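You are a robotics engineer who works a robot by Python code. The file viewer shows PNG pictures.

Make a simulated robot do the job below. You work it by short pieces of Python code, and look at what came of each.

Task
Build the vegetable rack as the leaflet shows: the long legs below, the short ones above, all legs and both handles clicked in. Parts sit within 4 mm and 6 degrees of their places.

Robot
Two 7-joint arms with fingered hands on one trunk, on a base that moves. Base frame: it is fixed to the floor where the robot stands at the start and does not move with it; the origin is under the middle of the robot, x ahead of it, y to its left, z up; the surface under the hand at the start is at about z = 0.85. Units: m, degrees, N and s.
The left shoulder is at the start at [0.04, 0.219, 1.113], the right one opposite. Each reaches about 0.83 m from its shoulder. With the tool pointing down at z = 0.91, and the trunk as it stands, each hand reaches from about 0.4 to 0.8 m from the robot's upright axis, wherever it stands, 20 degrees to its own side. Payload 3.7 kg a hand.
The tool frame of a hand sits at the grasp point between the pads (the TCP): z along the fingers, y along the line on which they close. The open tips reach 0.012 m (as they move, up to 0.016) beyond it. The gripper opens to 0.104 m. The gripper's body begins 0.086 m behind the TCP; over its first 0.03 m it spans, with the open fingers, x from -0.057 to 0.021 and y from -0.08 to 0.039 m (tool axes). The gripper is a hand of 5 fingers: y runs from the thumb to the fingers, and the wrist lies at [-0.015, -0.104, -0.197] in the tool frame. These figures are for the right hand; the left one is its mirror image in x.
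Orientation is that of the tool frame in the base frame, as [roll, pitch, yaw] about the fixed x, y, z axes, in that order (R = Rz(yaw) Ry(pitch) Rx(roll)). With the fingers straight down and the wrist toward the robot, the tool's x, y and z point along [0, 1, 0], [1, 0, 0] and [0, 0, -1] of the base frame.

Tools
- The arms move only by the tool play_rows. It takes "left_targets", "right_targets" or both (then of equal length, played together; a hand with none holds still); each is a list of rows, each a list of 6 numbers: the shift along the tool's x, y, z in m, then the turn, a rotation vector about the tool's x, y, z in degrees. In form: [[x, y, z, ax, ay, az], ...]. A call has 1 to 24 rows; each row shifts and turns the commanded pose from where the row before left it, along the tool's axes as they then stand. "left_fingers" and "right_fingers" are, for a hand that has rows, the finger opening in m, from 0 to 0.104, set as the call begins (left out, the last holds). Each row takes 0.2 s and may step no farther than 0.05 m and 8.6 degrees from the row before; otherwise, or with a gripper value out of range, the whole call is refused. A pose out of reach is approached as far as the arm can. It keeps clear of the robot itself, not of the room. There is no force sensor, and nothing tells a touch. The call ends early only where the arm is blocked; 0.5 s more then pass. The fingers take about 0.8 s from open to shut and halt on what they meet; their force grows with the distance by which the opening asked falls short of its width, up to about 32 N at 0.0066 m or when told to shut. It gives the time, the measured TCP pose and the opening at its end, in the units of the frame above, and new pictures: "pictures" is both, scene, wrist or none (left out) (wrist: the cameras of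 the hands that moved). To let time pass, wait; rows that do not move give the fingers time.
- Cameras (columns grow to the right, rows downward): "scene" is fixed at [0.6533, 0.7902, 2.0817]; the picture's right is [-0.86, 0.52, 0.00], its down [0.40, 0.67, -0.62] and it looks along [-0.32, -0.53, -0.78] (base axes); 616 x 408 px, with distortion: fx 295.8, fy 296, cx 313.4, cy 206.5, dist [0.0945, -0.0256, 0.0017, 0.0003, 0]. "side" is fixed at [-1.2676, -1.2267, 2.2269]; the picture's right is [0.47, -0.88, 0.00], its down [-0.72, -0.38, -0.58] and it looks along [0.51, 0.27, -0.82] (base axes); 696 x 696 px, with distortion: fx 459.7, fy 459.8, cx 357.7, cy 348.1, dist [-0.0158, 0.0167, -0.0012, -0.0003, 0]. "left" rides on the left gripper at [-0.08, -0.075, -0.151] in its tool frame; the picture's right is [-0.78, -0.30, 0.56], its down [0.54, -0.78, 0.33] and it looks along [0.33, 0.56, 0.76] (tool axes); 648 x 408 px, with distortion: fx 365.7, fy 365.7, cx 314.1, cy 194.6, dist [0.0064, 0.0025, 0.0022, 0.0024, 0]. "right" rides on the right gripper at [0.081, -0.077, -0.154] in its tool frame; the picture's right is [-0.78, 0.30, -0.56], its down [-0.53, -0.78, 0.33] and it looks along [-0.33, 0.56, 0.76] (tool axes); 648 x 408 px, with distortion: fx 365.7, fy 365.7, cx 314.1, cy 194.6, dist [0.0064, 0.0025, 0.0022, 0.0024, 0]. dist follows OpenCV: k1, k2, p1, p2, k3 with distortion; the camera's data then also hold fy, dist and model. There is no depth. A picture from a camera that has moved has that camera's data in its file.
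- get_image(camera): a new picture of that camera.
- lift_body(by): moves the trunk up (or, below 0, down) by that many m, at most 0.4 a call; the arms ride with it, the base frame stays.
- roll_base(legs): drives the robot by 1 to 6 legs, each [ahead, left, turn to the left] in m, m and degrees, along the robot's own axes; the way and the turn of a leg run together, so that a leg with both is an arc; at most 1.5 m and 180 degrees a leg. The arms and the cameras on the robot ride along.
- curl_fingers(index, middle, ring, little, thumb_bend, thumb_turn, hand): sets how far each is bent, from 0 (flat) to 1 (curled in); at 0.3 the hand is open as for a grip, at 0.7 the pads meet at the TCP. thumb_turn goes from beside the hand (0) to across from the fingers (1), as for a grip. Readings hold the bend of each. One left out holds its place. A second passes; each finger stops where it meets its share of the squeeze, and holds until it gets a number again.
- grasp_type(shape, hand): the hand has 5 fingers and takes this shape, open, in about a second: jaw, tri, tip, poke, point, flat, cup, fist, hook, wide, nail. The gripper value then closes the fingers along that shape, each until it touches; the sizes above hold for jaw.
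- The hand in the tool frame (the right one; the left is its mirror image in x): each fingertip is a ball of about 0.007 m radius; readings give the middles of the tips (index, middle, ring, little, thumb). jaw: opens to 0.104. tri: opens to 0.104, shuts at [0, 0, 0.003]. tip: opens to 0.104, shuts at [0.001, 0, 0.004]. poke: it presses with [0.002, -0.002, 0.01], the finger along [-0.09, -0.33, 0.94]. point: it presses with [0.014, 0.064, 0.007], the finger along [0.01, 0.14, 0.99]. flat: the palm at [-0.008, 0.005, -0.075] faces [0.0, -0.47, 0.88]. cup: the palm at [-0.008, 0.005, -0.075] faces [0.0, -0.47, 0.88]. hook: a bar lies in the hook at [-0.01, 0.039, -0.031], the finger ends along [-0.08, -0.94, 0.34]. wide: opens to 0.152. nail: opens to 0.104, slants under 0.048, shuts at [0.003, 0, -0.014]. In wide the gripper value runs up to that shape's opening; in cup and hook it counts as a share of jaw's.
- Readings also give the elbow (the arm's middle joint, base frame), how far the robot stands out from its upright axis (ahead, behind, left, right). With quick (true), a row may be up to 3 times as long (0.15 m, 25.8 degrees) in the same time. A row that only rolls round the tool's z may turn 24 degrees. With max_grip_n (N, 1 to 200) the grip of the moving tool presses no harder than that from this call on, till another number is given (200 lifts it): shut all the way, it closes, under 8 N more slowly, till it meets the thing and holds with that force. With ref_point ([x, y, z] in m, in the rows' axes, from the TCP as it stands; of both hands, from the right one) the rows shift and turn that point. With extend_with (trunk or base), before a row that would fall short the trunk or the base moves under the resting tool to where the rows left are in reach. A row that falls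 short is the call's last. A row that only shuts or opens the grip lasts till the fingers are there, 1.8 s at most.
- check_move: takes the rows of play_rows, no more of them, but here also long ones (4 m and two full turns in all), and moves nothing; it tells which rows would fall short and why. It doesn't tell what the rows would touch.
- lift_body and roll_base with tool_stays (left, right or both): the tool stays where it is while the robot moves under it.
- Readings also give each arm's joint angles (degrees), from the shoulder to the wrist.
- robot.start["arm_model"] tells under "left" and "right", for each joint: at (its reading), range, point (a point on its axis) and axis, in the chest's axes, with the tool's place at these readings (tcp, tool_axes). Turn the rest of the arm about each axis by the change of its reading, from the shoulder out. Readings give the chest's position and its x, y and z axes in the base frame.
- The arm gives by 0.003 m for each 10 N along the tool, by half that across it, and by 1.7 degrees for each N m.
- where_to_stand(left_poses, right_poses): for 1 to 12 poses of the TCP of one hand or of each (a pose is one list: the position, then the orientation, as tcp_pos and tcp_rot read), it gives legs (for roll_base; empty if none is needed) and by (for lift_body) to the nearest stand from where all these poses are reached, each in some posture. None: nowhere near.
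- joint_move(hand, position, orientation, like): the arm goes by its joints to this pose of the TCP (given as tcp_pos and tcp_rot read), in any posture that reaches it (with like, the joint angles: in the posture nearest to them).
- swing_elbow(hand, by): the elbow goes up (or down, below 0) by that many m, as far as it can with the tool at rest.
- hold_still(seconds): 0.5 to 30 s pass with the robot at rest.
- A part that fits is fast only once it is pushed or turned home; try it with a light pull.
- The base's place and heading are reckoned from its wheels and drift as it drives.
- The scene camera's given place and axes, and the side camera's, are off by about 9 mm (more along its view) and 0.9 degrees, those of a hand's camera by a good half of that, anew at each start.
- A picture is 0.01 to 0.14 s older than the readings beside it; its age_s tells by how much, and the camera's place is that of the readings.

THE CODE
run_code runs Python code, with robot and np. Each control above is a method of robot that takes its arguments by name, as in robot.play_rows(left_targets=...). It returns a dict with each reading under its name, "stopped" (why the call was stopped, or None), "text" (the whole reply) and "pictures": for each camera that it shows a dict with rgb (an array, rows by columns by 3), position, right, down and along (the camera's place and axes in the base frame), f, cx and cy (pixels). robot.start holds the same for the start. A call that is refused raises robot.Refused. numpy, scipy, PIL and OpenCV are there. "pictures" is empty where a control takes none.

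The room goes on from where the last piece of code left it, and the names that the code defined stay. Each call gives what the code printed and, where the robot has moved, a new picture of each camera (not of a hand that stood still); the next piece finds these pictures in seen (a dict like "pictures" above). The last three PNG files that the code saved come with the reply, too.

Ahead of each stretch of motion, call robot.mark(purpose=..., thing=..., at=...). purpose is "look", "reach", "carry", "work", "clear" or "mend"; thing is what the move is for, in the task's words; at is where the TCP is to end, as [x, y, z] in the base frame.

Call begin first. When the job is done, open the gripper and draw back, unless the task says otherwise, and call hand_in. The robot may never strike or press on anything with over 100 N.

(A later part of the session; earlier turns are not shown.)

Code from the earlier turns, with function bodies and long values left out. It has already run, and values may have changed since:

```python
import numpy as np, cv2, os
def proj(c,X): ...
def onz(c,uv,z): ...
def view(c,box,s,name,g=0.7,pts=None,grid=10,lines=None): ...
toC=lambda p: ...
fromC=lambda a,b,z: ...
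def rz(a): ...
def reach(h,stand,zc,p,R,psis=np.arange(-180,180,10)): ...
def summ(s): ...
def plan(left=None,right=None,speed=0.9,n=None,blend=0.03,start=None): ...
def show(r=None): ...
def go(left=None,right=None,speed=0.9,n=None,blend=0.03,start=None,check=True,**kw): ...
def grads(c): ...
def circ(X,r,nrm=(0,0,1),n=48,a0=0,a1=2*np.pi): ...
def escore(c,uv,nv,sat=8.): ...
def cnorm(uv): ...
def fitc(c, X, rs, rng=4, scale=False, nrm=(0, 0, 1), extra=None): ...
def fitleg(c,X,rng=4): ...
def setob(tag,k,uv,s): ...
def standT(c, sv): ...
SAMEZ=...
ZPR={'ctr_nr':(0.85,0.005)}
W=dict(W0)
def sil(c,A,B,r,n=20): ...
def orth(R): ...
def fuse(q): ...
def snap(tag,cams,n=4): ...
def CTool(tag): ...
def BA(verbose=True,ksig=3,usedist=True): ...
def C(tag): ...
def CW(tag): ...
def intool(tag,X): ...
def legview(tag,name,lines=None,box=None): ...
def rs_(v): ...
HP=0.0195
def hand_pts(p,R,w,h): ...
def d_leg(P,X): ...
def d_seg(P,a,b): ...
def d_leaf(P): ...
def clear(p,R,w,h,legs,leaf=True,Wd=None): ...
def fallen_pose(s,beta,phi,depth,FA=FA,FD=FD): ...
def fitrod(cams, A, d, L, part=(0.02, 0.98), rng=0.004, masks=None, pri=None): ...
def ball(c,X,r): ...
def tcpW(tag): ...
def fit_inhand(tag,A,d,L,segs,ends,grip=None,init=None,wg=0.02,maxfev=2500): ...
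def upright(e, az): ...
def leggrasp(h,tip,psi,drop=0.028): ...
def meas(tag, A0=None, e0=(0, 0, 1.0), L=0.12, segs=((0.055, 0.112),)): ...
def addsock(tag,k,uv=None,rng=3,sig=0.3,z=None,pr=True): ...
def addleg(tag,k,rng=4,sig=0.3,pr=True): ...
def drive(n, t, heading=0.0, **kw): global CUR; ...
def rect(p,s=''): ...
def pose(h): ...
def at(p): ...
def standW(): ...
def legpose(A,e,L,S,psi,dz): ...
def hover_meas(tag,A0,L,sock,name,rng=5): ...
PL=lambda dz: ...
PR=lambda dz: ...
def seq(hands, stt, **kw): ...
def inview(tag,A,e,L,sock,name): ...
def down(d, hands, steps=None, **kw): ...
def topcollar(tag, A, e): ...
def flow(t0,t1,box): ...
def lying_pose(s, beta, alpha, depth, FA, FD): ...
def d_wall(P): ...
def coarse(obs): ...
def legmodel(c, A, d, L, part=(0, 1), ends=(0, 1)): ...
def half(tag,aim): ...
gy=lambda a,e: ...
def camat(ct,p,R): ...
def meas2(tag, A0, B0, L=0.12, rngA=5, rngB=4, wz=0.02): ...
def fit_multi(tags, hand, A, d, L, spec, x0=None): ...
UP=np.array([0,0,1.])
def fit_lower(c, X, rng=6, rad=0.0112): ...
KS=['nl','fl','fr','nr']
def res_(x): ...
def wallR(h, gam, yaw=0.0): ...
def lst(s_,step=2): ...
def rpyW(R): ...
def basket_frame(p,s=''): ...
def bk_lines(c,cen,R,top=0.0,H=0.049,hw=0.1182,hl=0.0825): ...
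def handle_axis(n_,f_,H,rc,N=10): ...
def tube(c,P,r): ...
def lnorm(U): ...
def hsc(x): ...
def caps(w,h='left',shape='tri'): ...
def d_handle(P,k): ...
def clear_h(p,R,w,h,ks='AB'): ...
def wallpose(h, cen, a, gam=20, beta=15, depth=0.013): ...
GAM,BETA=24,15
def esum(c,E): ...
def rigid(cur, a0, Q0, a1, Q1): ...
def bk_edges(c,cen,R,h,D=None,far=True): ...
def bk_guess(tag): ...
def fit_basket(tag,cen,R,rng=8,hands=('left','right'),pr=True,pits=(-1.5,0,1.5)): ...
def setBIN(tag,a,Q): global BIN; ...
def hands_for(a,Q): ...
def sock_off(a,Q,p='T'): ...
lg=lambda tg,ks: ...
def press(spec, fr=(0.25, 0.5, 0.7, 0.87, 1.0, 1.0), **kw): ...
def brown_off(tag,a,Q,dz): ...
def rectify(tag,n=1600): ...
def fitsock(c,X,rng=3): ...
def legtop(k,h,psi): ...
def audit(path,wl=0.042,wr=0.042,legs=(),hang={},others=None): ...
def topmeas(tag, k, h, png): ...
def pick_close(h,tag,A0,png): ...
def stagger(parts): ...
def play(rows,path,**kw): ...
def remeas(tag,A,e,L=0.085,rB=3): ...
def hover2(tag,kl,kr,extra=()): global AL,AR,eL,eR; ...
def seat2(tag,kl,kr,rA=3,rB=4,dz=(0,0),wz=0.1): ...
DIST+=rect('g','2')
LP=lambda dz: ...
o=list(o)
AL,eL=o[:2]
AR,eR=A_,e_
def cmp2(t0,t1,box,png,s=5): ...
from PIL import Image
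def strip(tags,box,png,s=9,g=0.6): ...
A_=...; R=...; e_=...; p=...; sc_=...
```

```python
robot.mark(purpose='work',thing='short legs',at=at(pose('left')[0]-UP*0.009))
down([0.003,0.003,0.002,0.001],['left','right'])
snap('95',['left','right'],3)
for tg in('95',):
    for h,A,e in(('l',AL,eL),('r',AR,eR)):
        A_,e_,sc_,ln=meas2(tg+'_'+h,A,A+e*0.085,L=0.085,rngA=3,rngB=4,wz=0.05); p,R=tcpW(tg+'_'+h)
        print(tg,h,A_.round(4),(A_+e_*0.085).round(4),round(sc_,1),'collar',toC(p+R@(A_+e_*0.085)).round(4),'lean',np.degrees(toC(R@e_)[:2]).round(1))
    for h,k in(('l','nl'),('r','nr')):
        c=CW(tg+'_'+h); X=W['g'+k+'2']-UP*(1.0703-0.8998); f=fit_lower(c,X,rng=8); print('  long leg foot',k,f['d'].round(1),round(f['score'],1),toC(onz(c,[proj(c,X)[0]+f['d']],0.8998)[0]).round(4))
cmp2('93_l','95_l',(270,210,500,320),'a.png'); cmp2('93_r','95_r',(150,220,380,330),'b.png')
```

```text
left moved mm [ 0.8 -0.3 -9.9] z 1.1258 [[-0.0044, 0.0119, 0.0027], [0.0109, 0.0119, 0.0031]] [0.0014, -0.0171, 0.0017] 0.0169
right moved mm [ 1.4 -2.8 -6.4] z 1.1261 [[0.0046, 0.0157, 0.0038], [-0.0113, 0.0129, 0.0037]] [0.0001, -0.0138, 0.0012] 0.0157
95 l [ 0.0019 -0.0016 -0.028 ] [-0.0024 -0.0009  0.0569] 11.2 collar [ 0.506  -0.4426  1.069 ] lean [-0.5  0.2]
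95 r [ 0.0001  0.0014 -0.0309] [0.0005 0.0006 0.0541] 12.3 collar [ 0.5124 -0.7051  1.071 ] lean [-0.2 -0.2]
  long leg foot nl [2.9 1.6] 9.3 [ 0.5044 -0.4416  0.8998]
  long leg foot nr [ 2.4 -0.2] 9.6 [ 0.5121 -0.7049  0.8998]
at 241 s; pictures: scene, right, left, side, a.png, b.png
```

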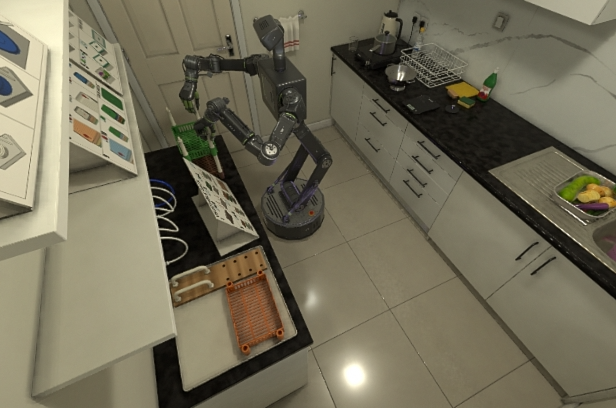

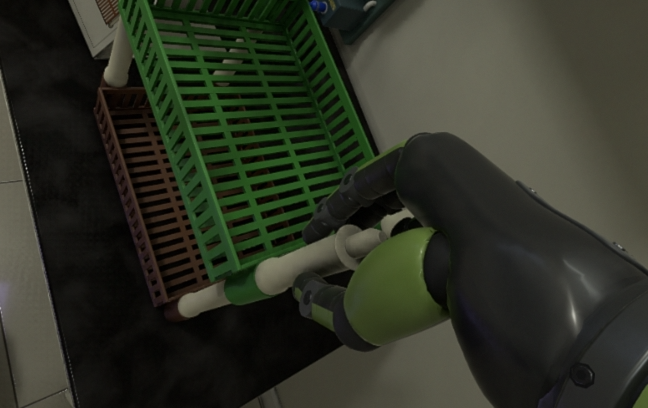

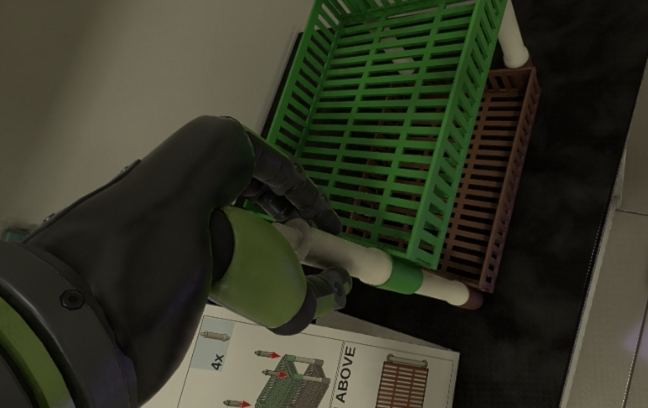

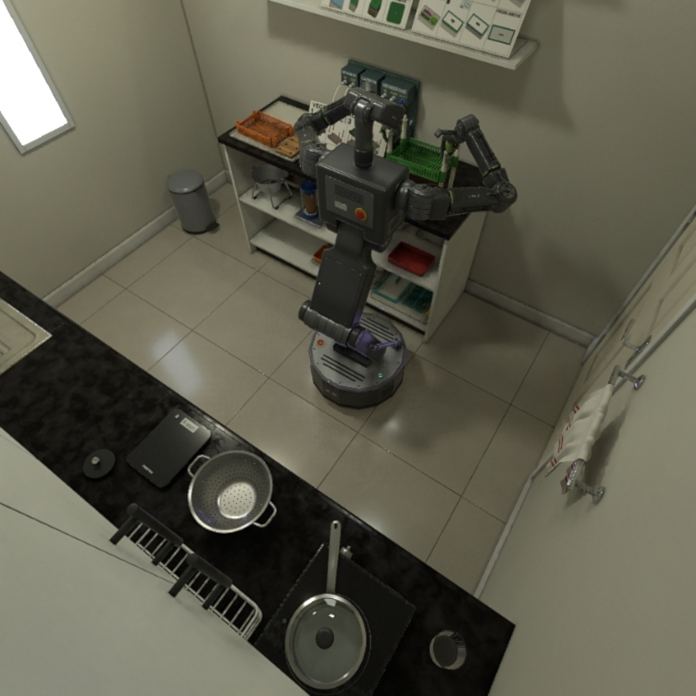

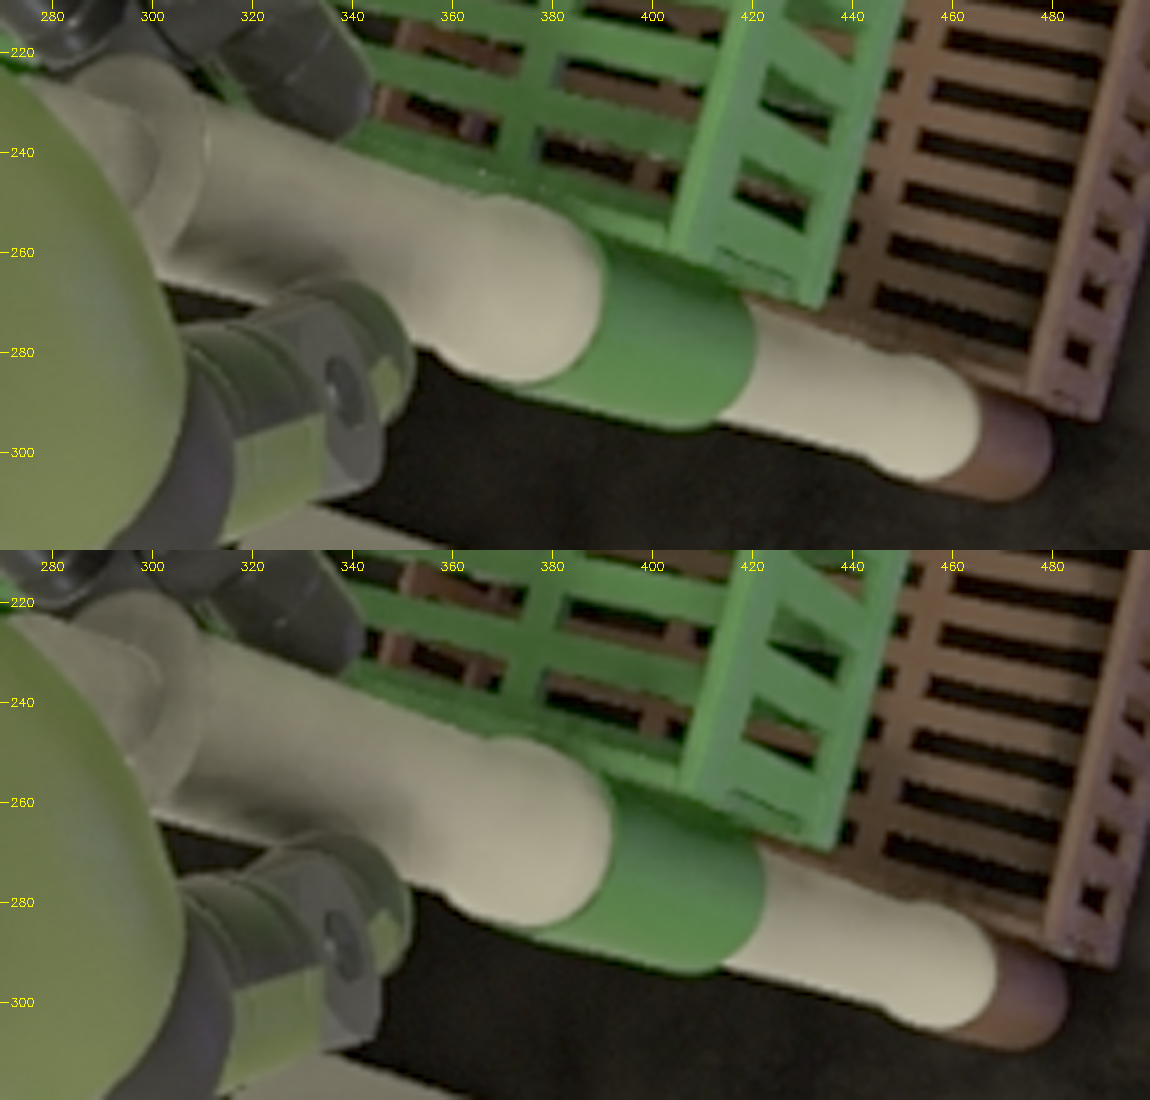

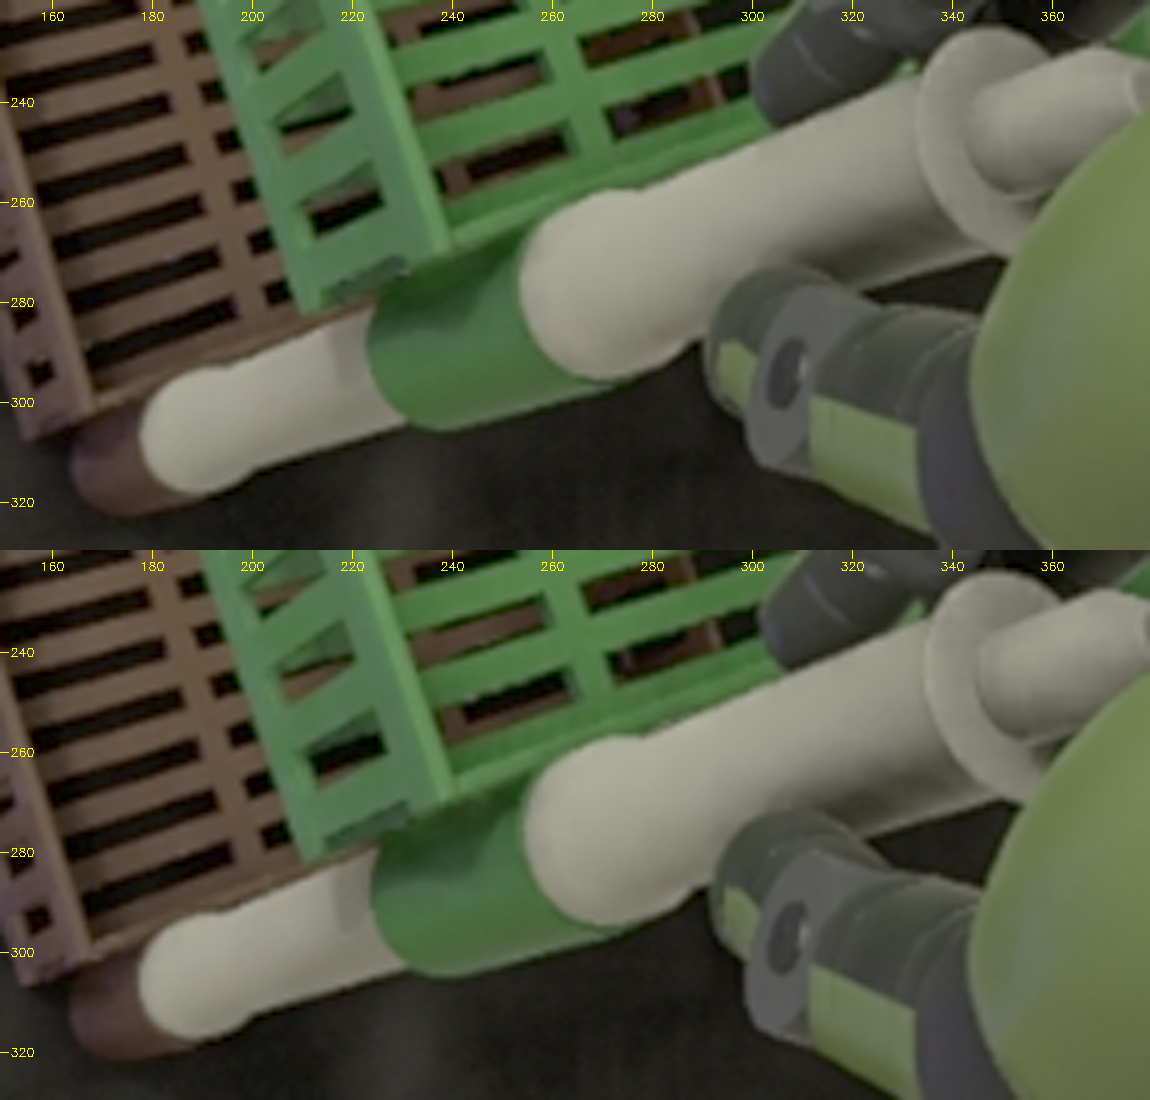

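```python
robot.mark(purpose='clear',thing='short legs',at=at(pose('left')[0]+UP*0.10))
down([0,0,-0.010,-0.025,-0.035,-0.022,-0.008],['left','right'],left_fingers=0.042,right_fingers=0.042)
snap('96',['left','right'],3); show()
import linecache
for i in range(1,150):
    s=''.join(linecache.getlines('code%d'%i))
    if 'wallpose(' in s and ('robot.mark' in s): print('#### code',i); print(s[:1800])
```

```text
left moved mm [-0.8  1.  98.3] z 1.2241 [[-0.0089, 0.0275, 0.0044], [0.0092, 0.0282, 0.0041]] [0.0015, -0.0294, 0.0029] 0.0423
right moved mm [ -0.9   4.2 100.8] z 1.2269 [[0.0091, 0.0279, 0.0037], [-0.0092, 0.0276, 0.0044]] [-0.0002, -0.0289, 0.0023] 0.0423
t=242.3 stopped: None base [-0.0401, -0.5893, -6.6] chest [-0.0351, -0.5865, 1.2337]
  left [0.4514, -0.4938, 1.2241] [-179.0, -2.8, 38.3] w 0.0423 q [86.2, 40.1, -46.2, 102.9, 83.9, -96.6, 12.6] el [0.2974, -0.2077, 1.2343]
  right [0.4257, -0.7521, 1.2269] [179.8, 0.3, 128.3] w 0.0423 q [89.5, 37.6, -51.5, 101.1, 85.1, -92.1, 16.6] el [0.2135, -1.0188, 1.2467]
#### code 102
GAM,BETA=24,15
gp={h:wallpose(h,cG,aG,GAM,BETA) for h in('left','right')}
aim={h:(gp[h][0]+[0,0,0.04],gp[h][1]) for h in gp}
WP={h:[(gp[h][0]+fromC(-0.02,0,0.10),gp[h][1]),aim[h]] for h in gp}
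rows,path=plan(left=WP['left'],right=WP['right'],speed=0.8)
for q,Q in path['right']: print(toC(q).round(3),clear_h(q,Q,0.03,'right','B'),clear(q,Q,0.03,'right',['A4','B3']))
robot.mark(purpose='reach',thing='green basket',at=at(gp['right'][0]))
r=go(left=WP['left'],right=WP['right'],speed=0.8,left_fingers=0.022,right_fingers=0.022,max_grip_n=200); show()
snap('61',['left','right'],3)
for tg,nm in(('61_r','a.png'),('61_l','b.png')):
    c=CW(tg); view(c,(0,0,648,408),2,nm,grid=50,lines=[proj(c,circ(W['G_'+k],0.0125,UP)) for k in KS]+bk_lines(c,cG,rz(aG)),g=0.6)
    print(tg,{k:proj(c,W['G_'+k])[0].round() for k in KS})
at 242 s; pictures: scene, right, left, side
```

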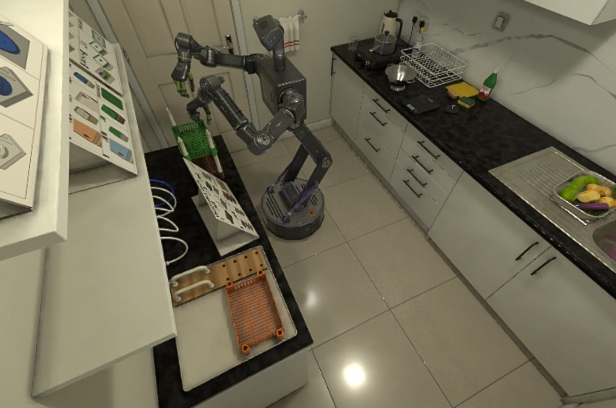

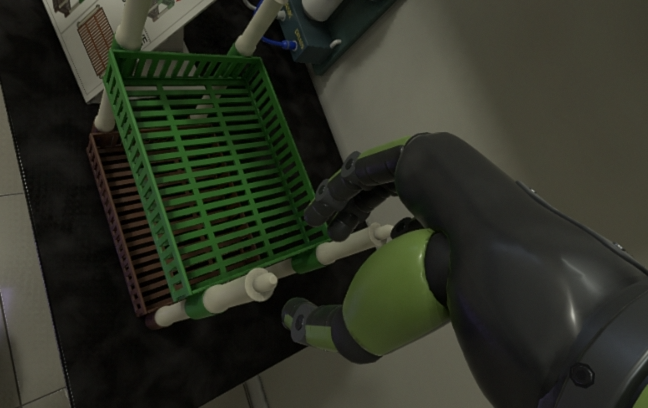

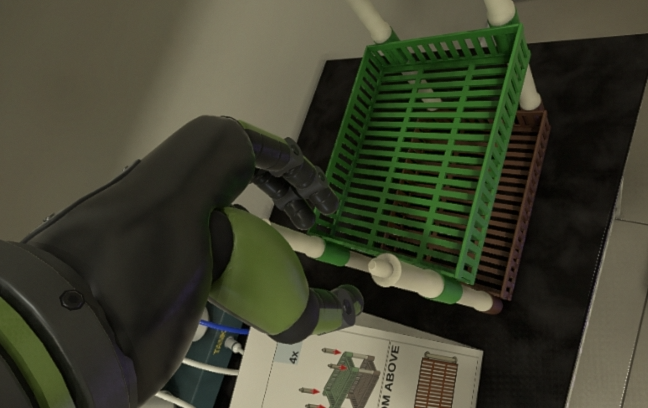

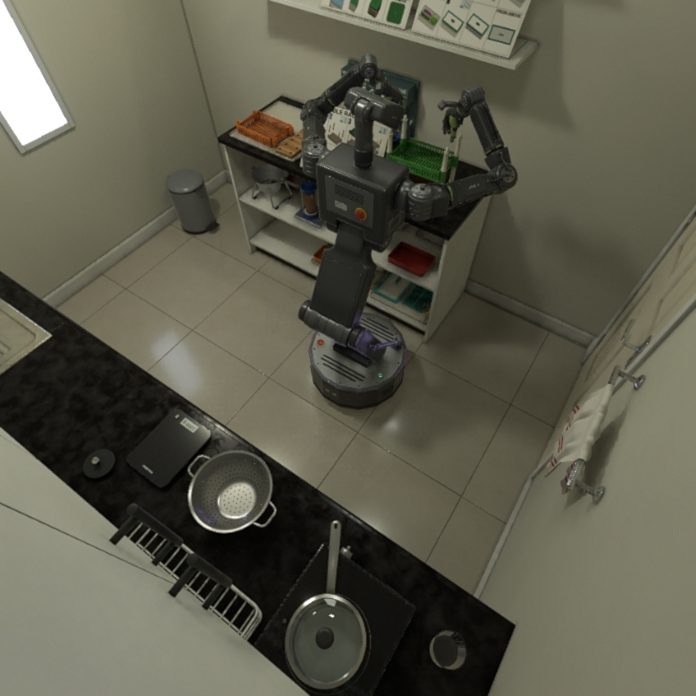

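```python
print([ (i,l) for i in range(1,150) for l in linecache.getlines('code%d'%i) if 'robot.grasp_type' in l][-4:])
W['Snl']=fromC(0.506,-0.4426,1.1748); W['Snr']=fromC(0.5124,-0.7051,1.1748)
u_=(W['Snl']-W['Snr']); u_/=np.linalg.norm(u_); n_v=np.cross(u_,UP); W['Sfl']=W['Snl']+n_v*0.13; W['Sfr']=W['Snr']+n_v*0.13
print({k:toC(W['S'+k]).round(4) for k in KS})
l1=addleg('96_l','Snl',rng=4); l2=addleg('96_r','Snr',rng=4)+addleg('96_r','Sfr',rng=4)
ll=[proj(CW('96_l'),circ(W['S'+k]-UP*(HP+0.085),0.0112)) for k in KS]; lr=[proj(CW('96_r'),circ(W['S'+k]-UP*(HP+0.085),0.0112)) for k in KS]
view(CW('96_l'),(240,0,560,330),3,'a.png',grid=20,lines=l1+ll,g=0.6); view(CW('96_r'),(90,0,410,330),3,'b.png',grid=20,lines=l2+lr,g=0.6)
cO,aO=basket_frame('O_','3'); print(toC(cO),np.degrees(aO)+6.4)
cS,aS=basket_frame('S'); print(toC(cS),np.degrees(aS)+6.4)
for bn in(0.02,0.05,0.08):
  for h in('left','right'):
    st=np.r_[fromC(bn,0.366,0)[:2],-6.4]
    print(bn,h,'pick',summ(reach(h,st,1.23,*wallpose(h,cO,aO,24,15))),'| high',summ(reach(h,st,1.23,*wallpose(h,fromC(0.575,0.366,1.255),np.radians(-6.4),24,15))))
```

```text
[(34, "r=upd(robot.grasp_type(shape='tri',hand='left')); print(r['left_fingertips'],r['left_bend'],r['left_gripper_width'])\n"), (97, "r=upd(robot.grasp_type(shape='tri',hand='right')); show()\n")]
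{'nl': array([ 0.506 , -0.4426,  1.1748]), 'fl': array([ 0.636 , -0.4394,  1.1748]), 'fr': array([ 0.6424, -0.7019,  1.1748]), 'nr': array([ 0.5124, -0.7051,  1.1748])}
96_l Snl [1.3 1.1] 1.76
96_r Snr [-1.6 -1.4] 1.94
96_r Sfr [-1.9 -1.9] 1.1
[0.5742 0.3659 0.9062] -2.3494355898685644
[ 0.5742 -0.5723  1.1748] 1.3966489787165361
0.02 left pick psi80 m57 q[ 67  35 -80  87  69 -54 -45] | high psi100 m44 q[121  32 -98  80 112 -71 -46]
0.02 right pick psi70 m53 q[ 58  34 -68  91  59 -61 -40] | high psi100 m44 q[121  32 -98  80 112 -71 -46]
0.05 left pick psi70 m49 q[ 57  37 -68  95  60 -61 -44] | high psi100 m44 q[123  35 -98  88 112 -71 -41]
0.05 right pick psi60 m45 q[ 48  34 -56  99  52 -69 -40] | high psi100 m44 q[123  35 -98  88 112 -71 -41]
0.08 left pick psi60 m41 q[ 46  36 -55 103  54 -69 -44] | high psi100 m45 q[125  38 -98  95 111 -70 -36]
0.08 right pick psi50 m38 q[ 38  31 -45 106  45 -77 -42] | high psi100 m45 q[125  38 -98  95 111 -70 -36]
at 242 s; pictures: a.png, b.png
```

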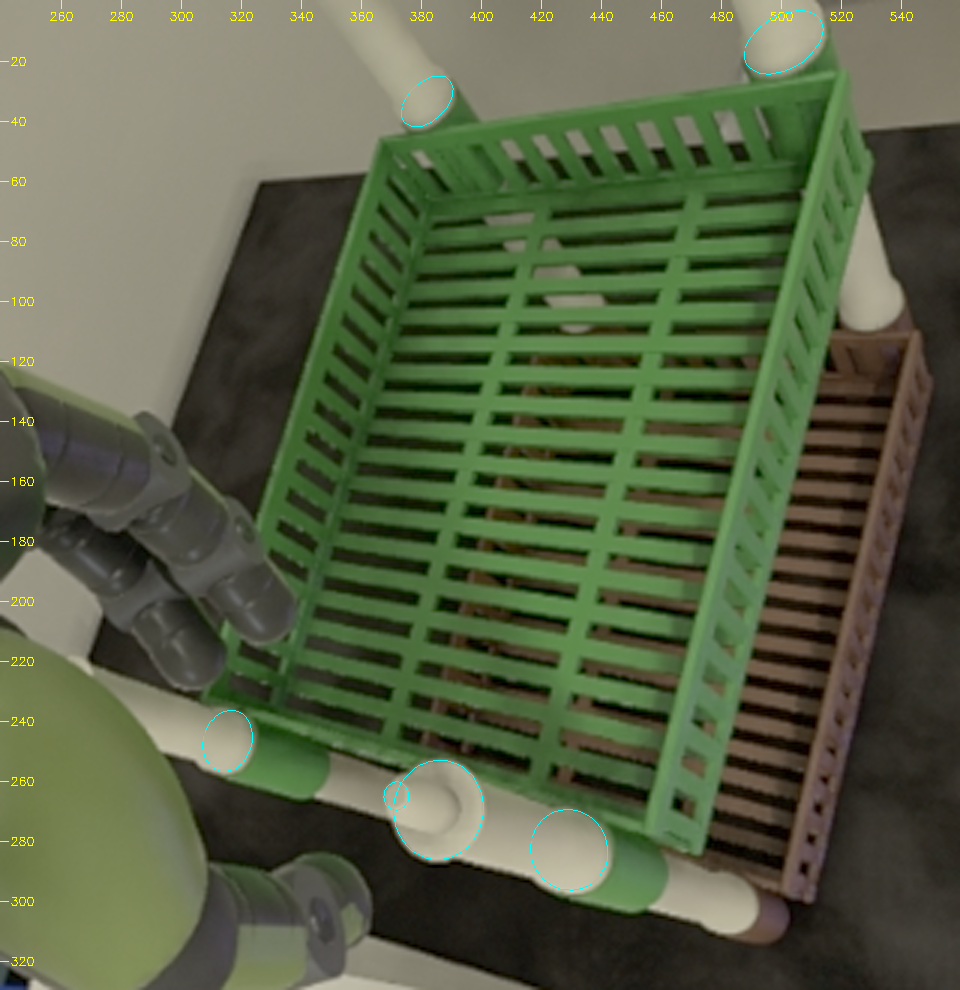

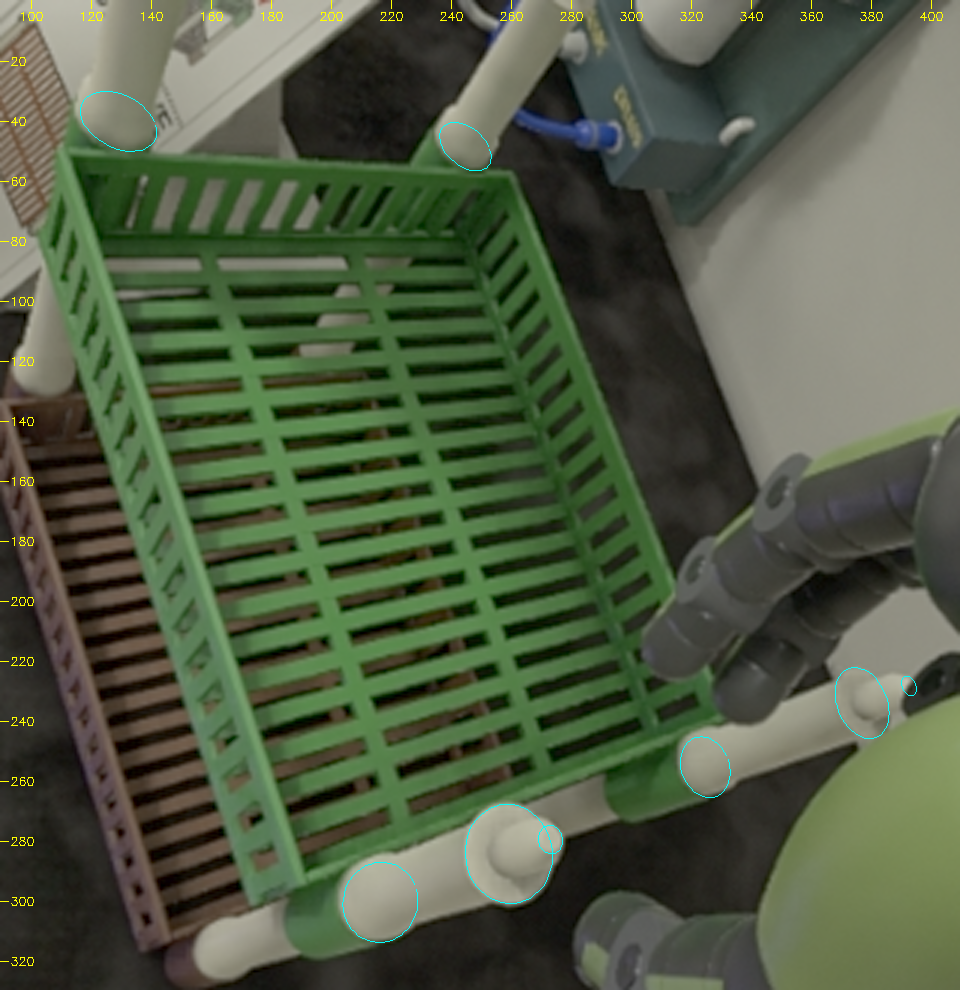

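```python
DIST+=rect('S'); SAMEZ.append(['S'+k for k in KS]); ZPR['Snl']=(1.1748,0.0005); ZPR['Snr']=(1.1748,0.0005)
_=BA(ksig=5,verbose=False); 
u_=(W['Snl']-W['Snr']); W['Sfl']=W['Sfr']+u_
print({k:toC(W['S'+k]).round(4) for k in KS})
robot.mark(purpose='reach',thing='orange basket',at=at(wallpose('right',cO,aO,24,15)[0]))
drive(0.04,0.375); show()
snap('97',['left','right'],3)
os_=['O_nr3','O_fr3','O_fl3','O_nl3']
for tg,nm in(('97_r','a.png'),('97_l','b.png')):
    c=CW(tg); view(c,(0,0,648,408),2,nm,grid=50,lines=[proj(c,circ(W[k],0.0125,UP)) for k in os_],g=0.6)
    print(tg,{k:proj(c,W[k])[0].round() for k in os_})
```

```text
{'nl': array([ 0.5047, -0.4421,  1.1747]), 'fl': array([ 0.6346, -0.4382,  1.1745]), 'fr': array([ 0.6419, -0.7002,  1.1746]), 'nr': array([ 0.512 , -0.7041,  1.1748])}
drove [0.01 0.97] 0.0 now [0.028 0.361 0.   ] -5.3 None
t=247.7 stopped: None base [0.068, 0.3558, -5.3] chest [0.0725, 0.3632, 1.2337]
  left [0.5578, 0.4656, 1.2242] [-179.3, -2.7, 39.8] w 0.0423 q [86.2, 40.1, -46.3, 102.9, 83.8, -96.6, 12.7] el [0.3975, 0.7469, 1.2322]
  right [0.5375, 0.206, 1.2253] [179.9, 0.4, 129.6] w 0.0423 q [89.4, 37.7, -51.5, 101.2, 85.1, -92.1, 16.6] el [0.3322, -0.0682, 1.2456]
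97_r {'O_nr3': array([164., 337.]), 'O_fr3': array([259., 304.]), 'O_fl3': array([215., 135.]), 'O_nl3': array([122., 136.])}
97_l {'O_nr3': array([542.,  83.]), 'O_fr3': array([444.,  81.]), 'O_fl3': array([383., 243.]), 'O_nl3': array([473., 277.])}
at 248 s; pictures: scene, right, left, side, a.png, b.png
```

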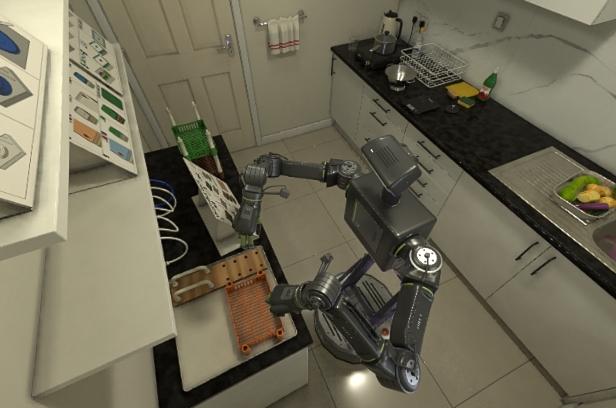

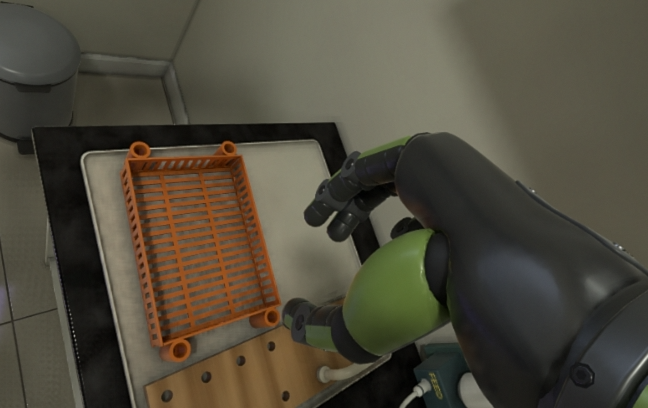

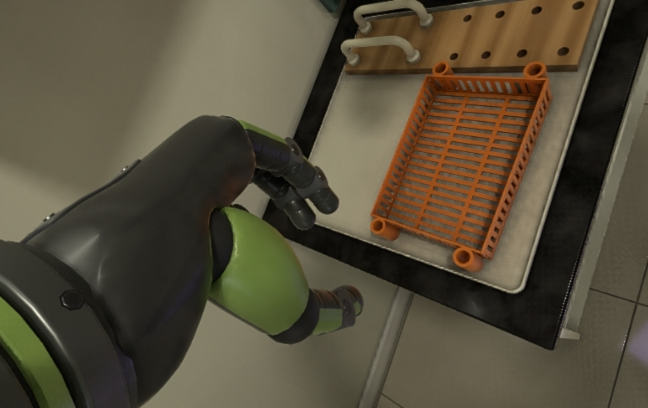

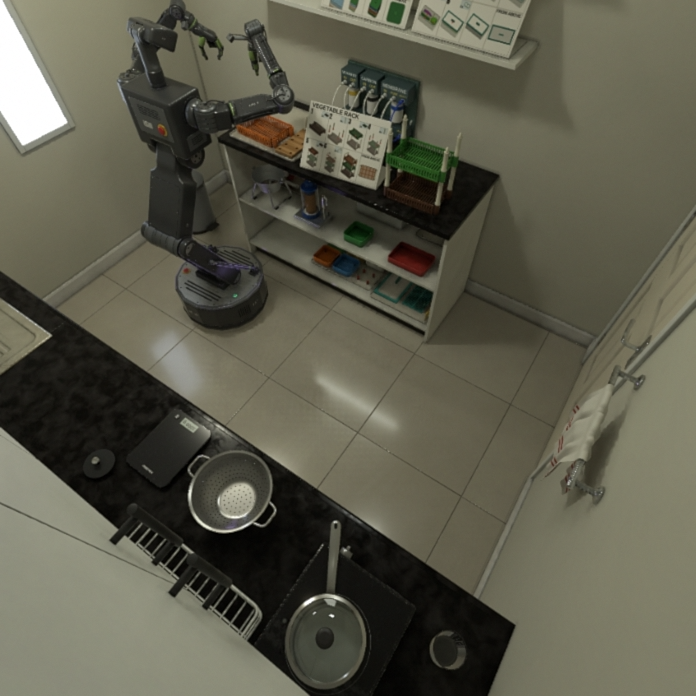

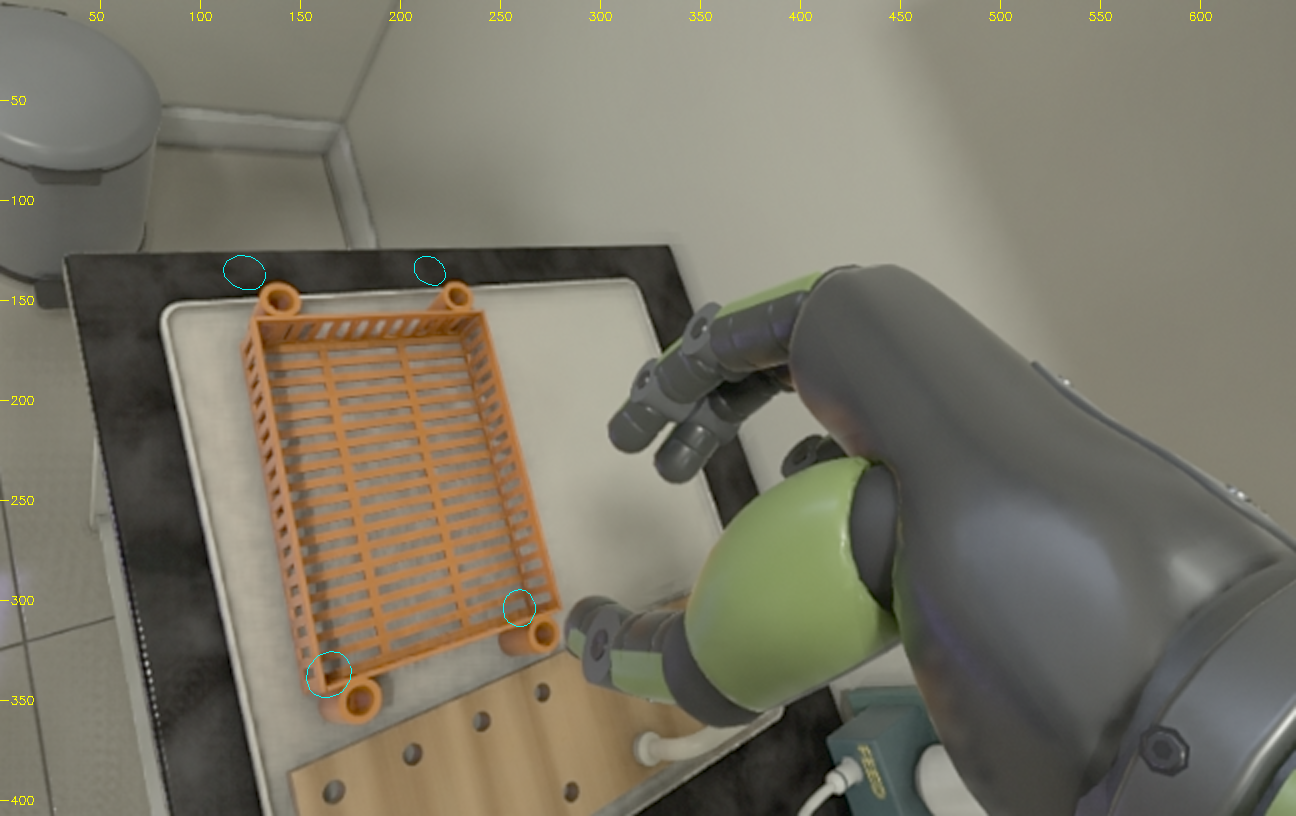

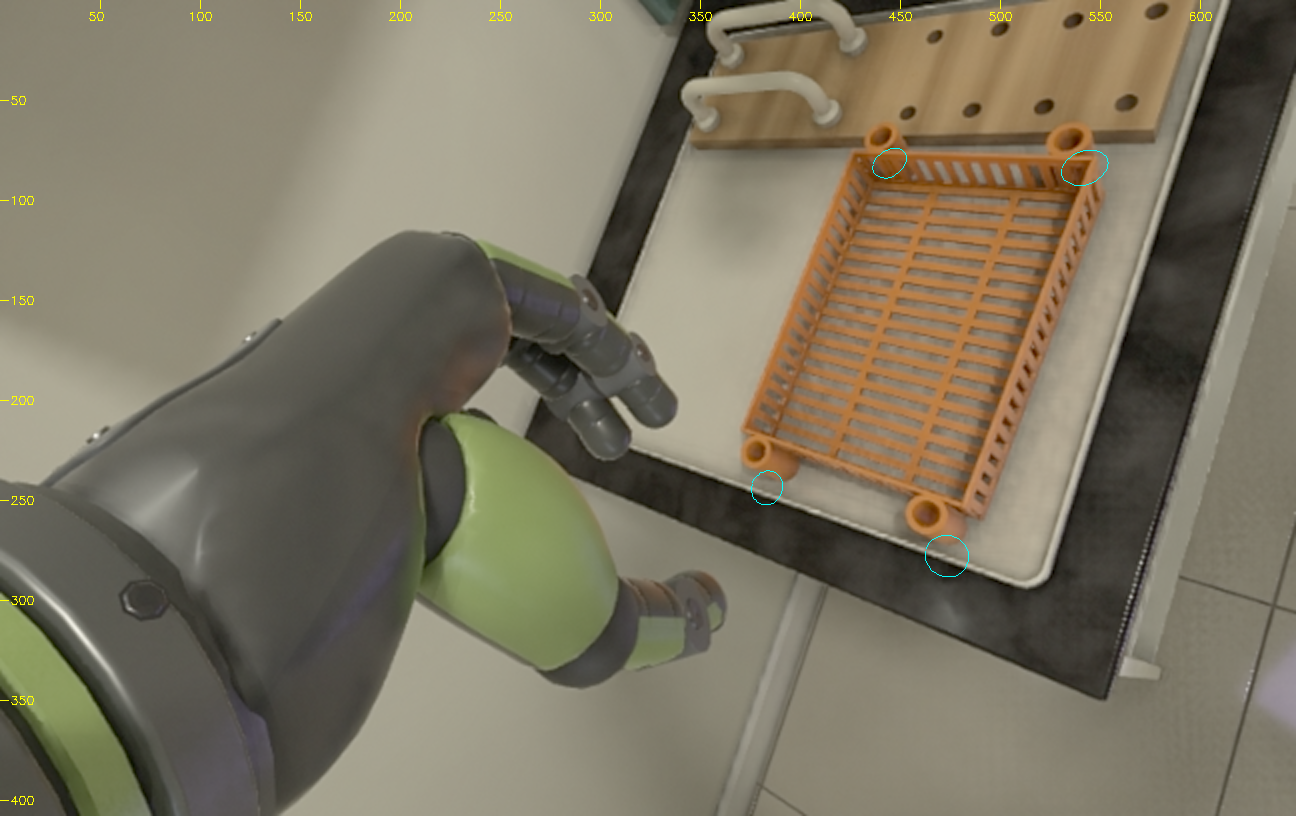

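```python
coarse([('97_r','O_nr3',(180,349.5)),('97_r','O_fr3',(271.5,316.5)),('97_r','O_fl3',(228,148)),('97_r','O_nl3',(140,149.5)),('97_l','O_nr3',(535,69.5)),('97_l','O_fr3',(441,68.5)),('97_l','O_fl3',(377.5,225.5)),('97_l','O_nl3',(463,257))])
for tg in('97_l','97_r'):
    for k in os_: addsock(tg,k)
_=BA(ksig=5); print(toC(np.r_[standW()[:2],0]),standW()[2])
cO,aO=basket_frame('O_','3'); print(toC(cO),np.degrees(aO)+6.4)
gp={h:wallpose(h,cO,aO,GAM,BETA) for h in('left','right')}
aim={h:(gp[h][0]+[0,0,0.04],gp[h][1]) for h in gp}
WP={h:[(gp[h][0]+fromC(-0.01,0,0.10),gp[h][1]),aim[h]] for h in gp}
rows,path=plan(left=WP['left'],right=WP['right'],speed=0.8)
audit(path,wl=0.03,wr=0.03)
print(clear_h(*gp['right'],0.03,'right'),robot.check_move(**rows)['text'][:100])
```

```text
stand [-0.0138  0.0088  0.0211] 1.21 rms 0.4
97_l O_nr3 [-1.1  0. ] 1.77
97_l O_fr3 [-0.8  0.2] 1.84
97_l O_fl3 [-0.6 -0.4] 1.9
97_l O_nl3 [-0.8 -0.5] 1.94
97_r O_nr3 [0.3 0.2] 1.9
97_r O_fr3 [ 0.1 -0.1] 1.86
97_r O_fl3 [-0.2  0.3] 2.12
97_r O_nl3 [0.1 0.5] 2.15
left [ -5.1   4.6 -16.3] [-0.17 -0.5  -0.23] +- [0.3 0.3 0.4] [0.05 0.05 0.06]
right [ -2.   -0.9 -13.3] [0.17 0.28 0.18] +- [0.4 0.3 0.4] [0.06 0.05 0.06]
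0_r 3 rms 0.47 worst br_nl [-0.9 -0.8] pose noise [0. 0. 0.] [-0.01 -0.    0.01]
97_l 4 rms 0.08 worst O_fl3 [0.  0.2] pose noise [-0.1  0.   0.1] [-0.02  0.02 -0.  ]
97_r 4 rms 0.07 worst O_fr3 [0.  0.1] pose noise [ 0.1 -0.   0.2] [ 0.   -0.05 -0.01]
[0.0124 0.3693 0.    ] -4.1638265712638125
[0.5742 0.3659 0.9062] -2.347292032443651
 0 hands 168 | left [0.487 0.54  1.214] leaf 470i leaf 470 | right [0.5   0.281 1.215] leaf 250t leaf 250
 1 hands 161 | left [0.496 0.534 1.191] leaf 455i leaf 455 | right [0.507 0.277 1.191] leaf 235t leaf 235
 2 hands 152 | left [0.507 0.526 1.161] leaf 438i leaf 438 | right [0.515 0.273 1.16 ] leaf 219t leaf 219
 3 hands 145 | left [0.518 0.519 1.131] leaf 423i leaf 423 | right [0.523 0.268 1.13 ] leaf 205t leaf 205
 4 hands 138 | left [0.529 0.511 1.101] leaf 411i leaf 411 | right [0.531 0.263 1.098] leaf 193t leaf 193
 5 hands 133 | left [0.54  0.504 1.071] leaf 401i leaf 401 | right [0.54  0.259 1.068] leaf 181wrist leaf 181
 6 hands 129 | left [0.552 0.496 1.04 ] leaf 393i leaf 393 | right [0.548 0.254 1.036] leaf 170wrist leaf 170
 7 hands 125 | left [0.563 0.488 1.01 ] leaf 385pl leaf 385 | right [0.556 0.25  1.005] leaf 161wrist leaf 161
 8 hands 124 | left [0.572 0.484 0.976] leaf 380pl leaf 380 | right [0.563 0.248 0.972] leaf 152wrist leaf 152
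 9 hands 123 | left [0.577 0.484 0.947] leaf 382pl leaf 382 | right [0.567 0.248 0.945] leaf 145wrist leaf 145
10 hands 123 | left [0.579 0.484 0.933] leaf 384pl leaf 384 | right [0.569 0.248 0.933] leaf 142wrist leaf 142
{'A': '157t', 'B': '126l'} every row is in reach
left fingertips at the last pose, as now bent (base frame): [[0.635, 0.369, 0.
at 248 s; pictures: scene, side
```

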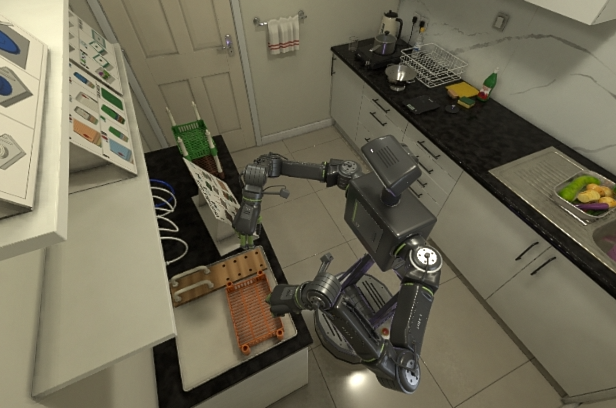

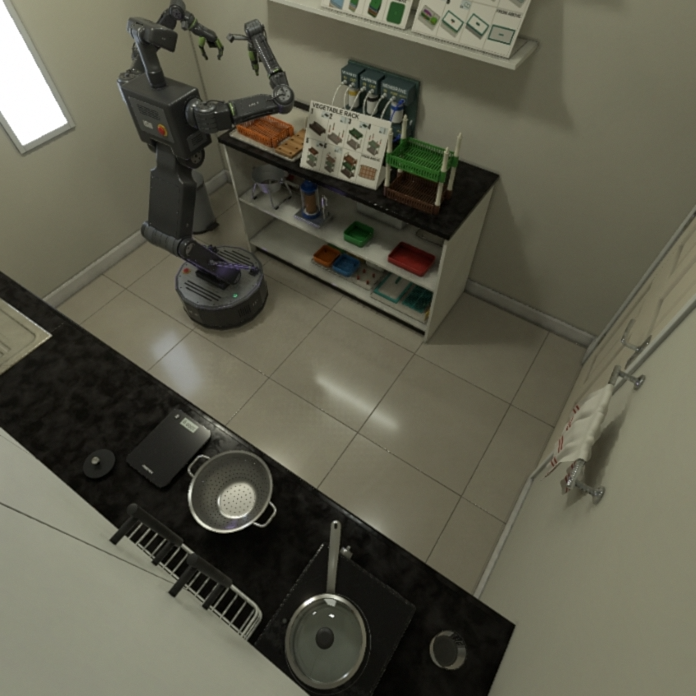

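```python
robot.mark(purpose='reach',thing='orange basket',at=at(gp['right'][0]))
r=go(left=WP['left'],right=WP['right'],speed=0.8,left_fingers=0.022,right_fingers=0.022,max_grip_n=200,start={h:tcpW('97_'+h[0]) for h in gp}); show()
snap('98',['left','right'],3)
for tg,ks in(('98_l',['O_nl3']),('98_r',['O_nr3'])):
    for k in ks: addsock(tg,k,rng=4)
_=BA(ksig=5,verbose=False); cO,aO=basket_frame('O_','3'); print(toC(cO),np.degrees(aO)+6.4)
for h in gp: print(h,((toC(tcpW('98_'+h[0])[0])-toC(aim[h][0]))*1000).round(1))
for tg,h,nm in(('98_r','right','a.png'),('98_l','left','b.png')):
    c=CW(tg); view(c,(0,0,648,408),2,nm,grid=50,lines=[e[1] for e in bk_edges(c,cO,rz(aO),h)],g=0.6)
```

```text
left rows 11 err mm [ 0.  -0.5  1.4] deg 0.19
right rows 11 err mm [ 1.  -0.9 -1.2] deg 0.19
t=251.0 stopped: None base [0.068, 0.3554, -5.3] chest [0.0719, 0.3597, 1.2344]
  left [0.6448, 0.3947, 0.9346] [-164.8, -24.0, -10.0] w 0.0211 q [62.0, 28.5, -64.8, 86.4, 63.8, -66.3, -48.9] el [0.3961, 0.6858, 1.1069]
  right [0.6052, 0.1614, 0.932] [-165.2, 24.0, 170.0] w 0.0206 q [61.3, 39.4, -66.9, 95.0, 62.6, -63.6, -38.9] el [0.2995, -0.0682, 1.1174]
98_l O_nl3 [-0.3  0.6] 1.68
98_r O_nr3 [ 0.7 -3.1] 1.64
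[0.5742 0.3659 0.9062] -2.3530723709655366
left [-0.6 -1.4  1. ]
right [ 1.6 -1.3 -1.4]
at 251 s; pictures: scene, right, left, side, a.png, b.png
```

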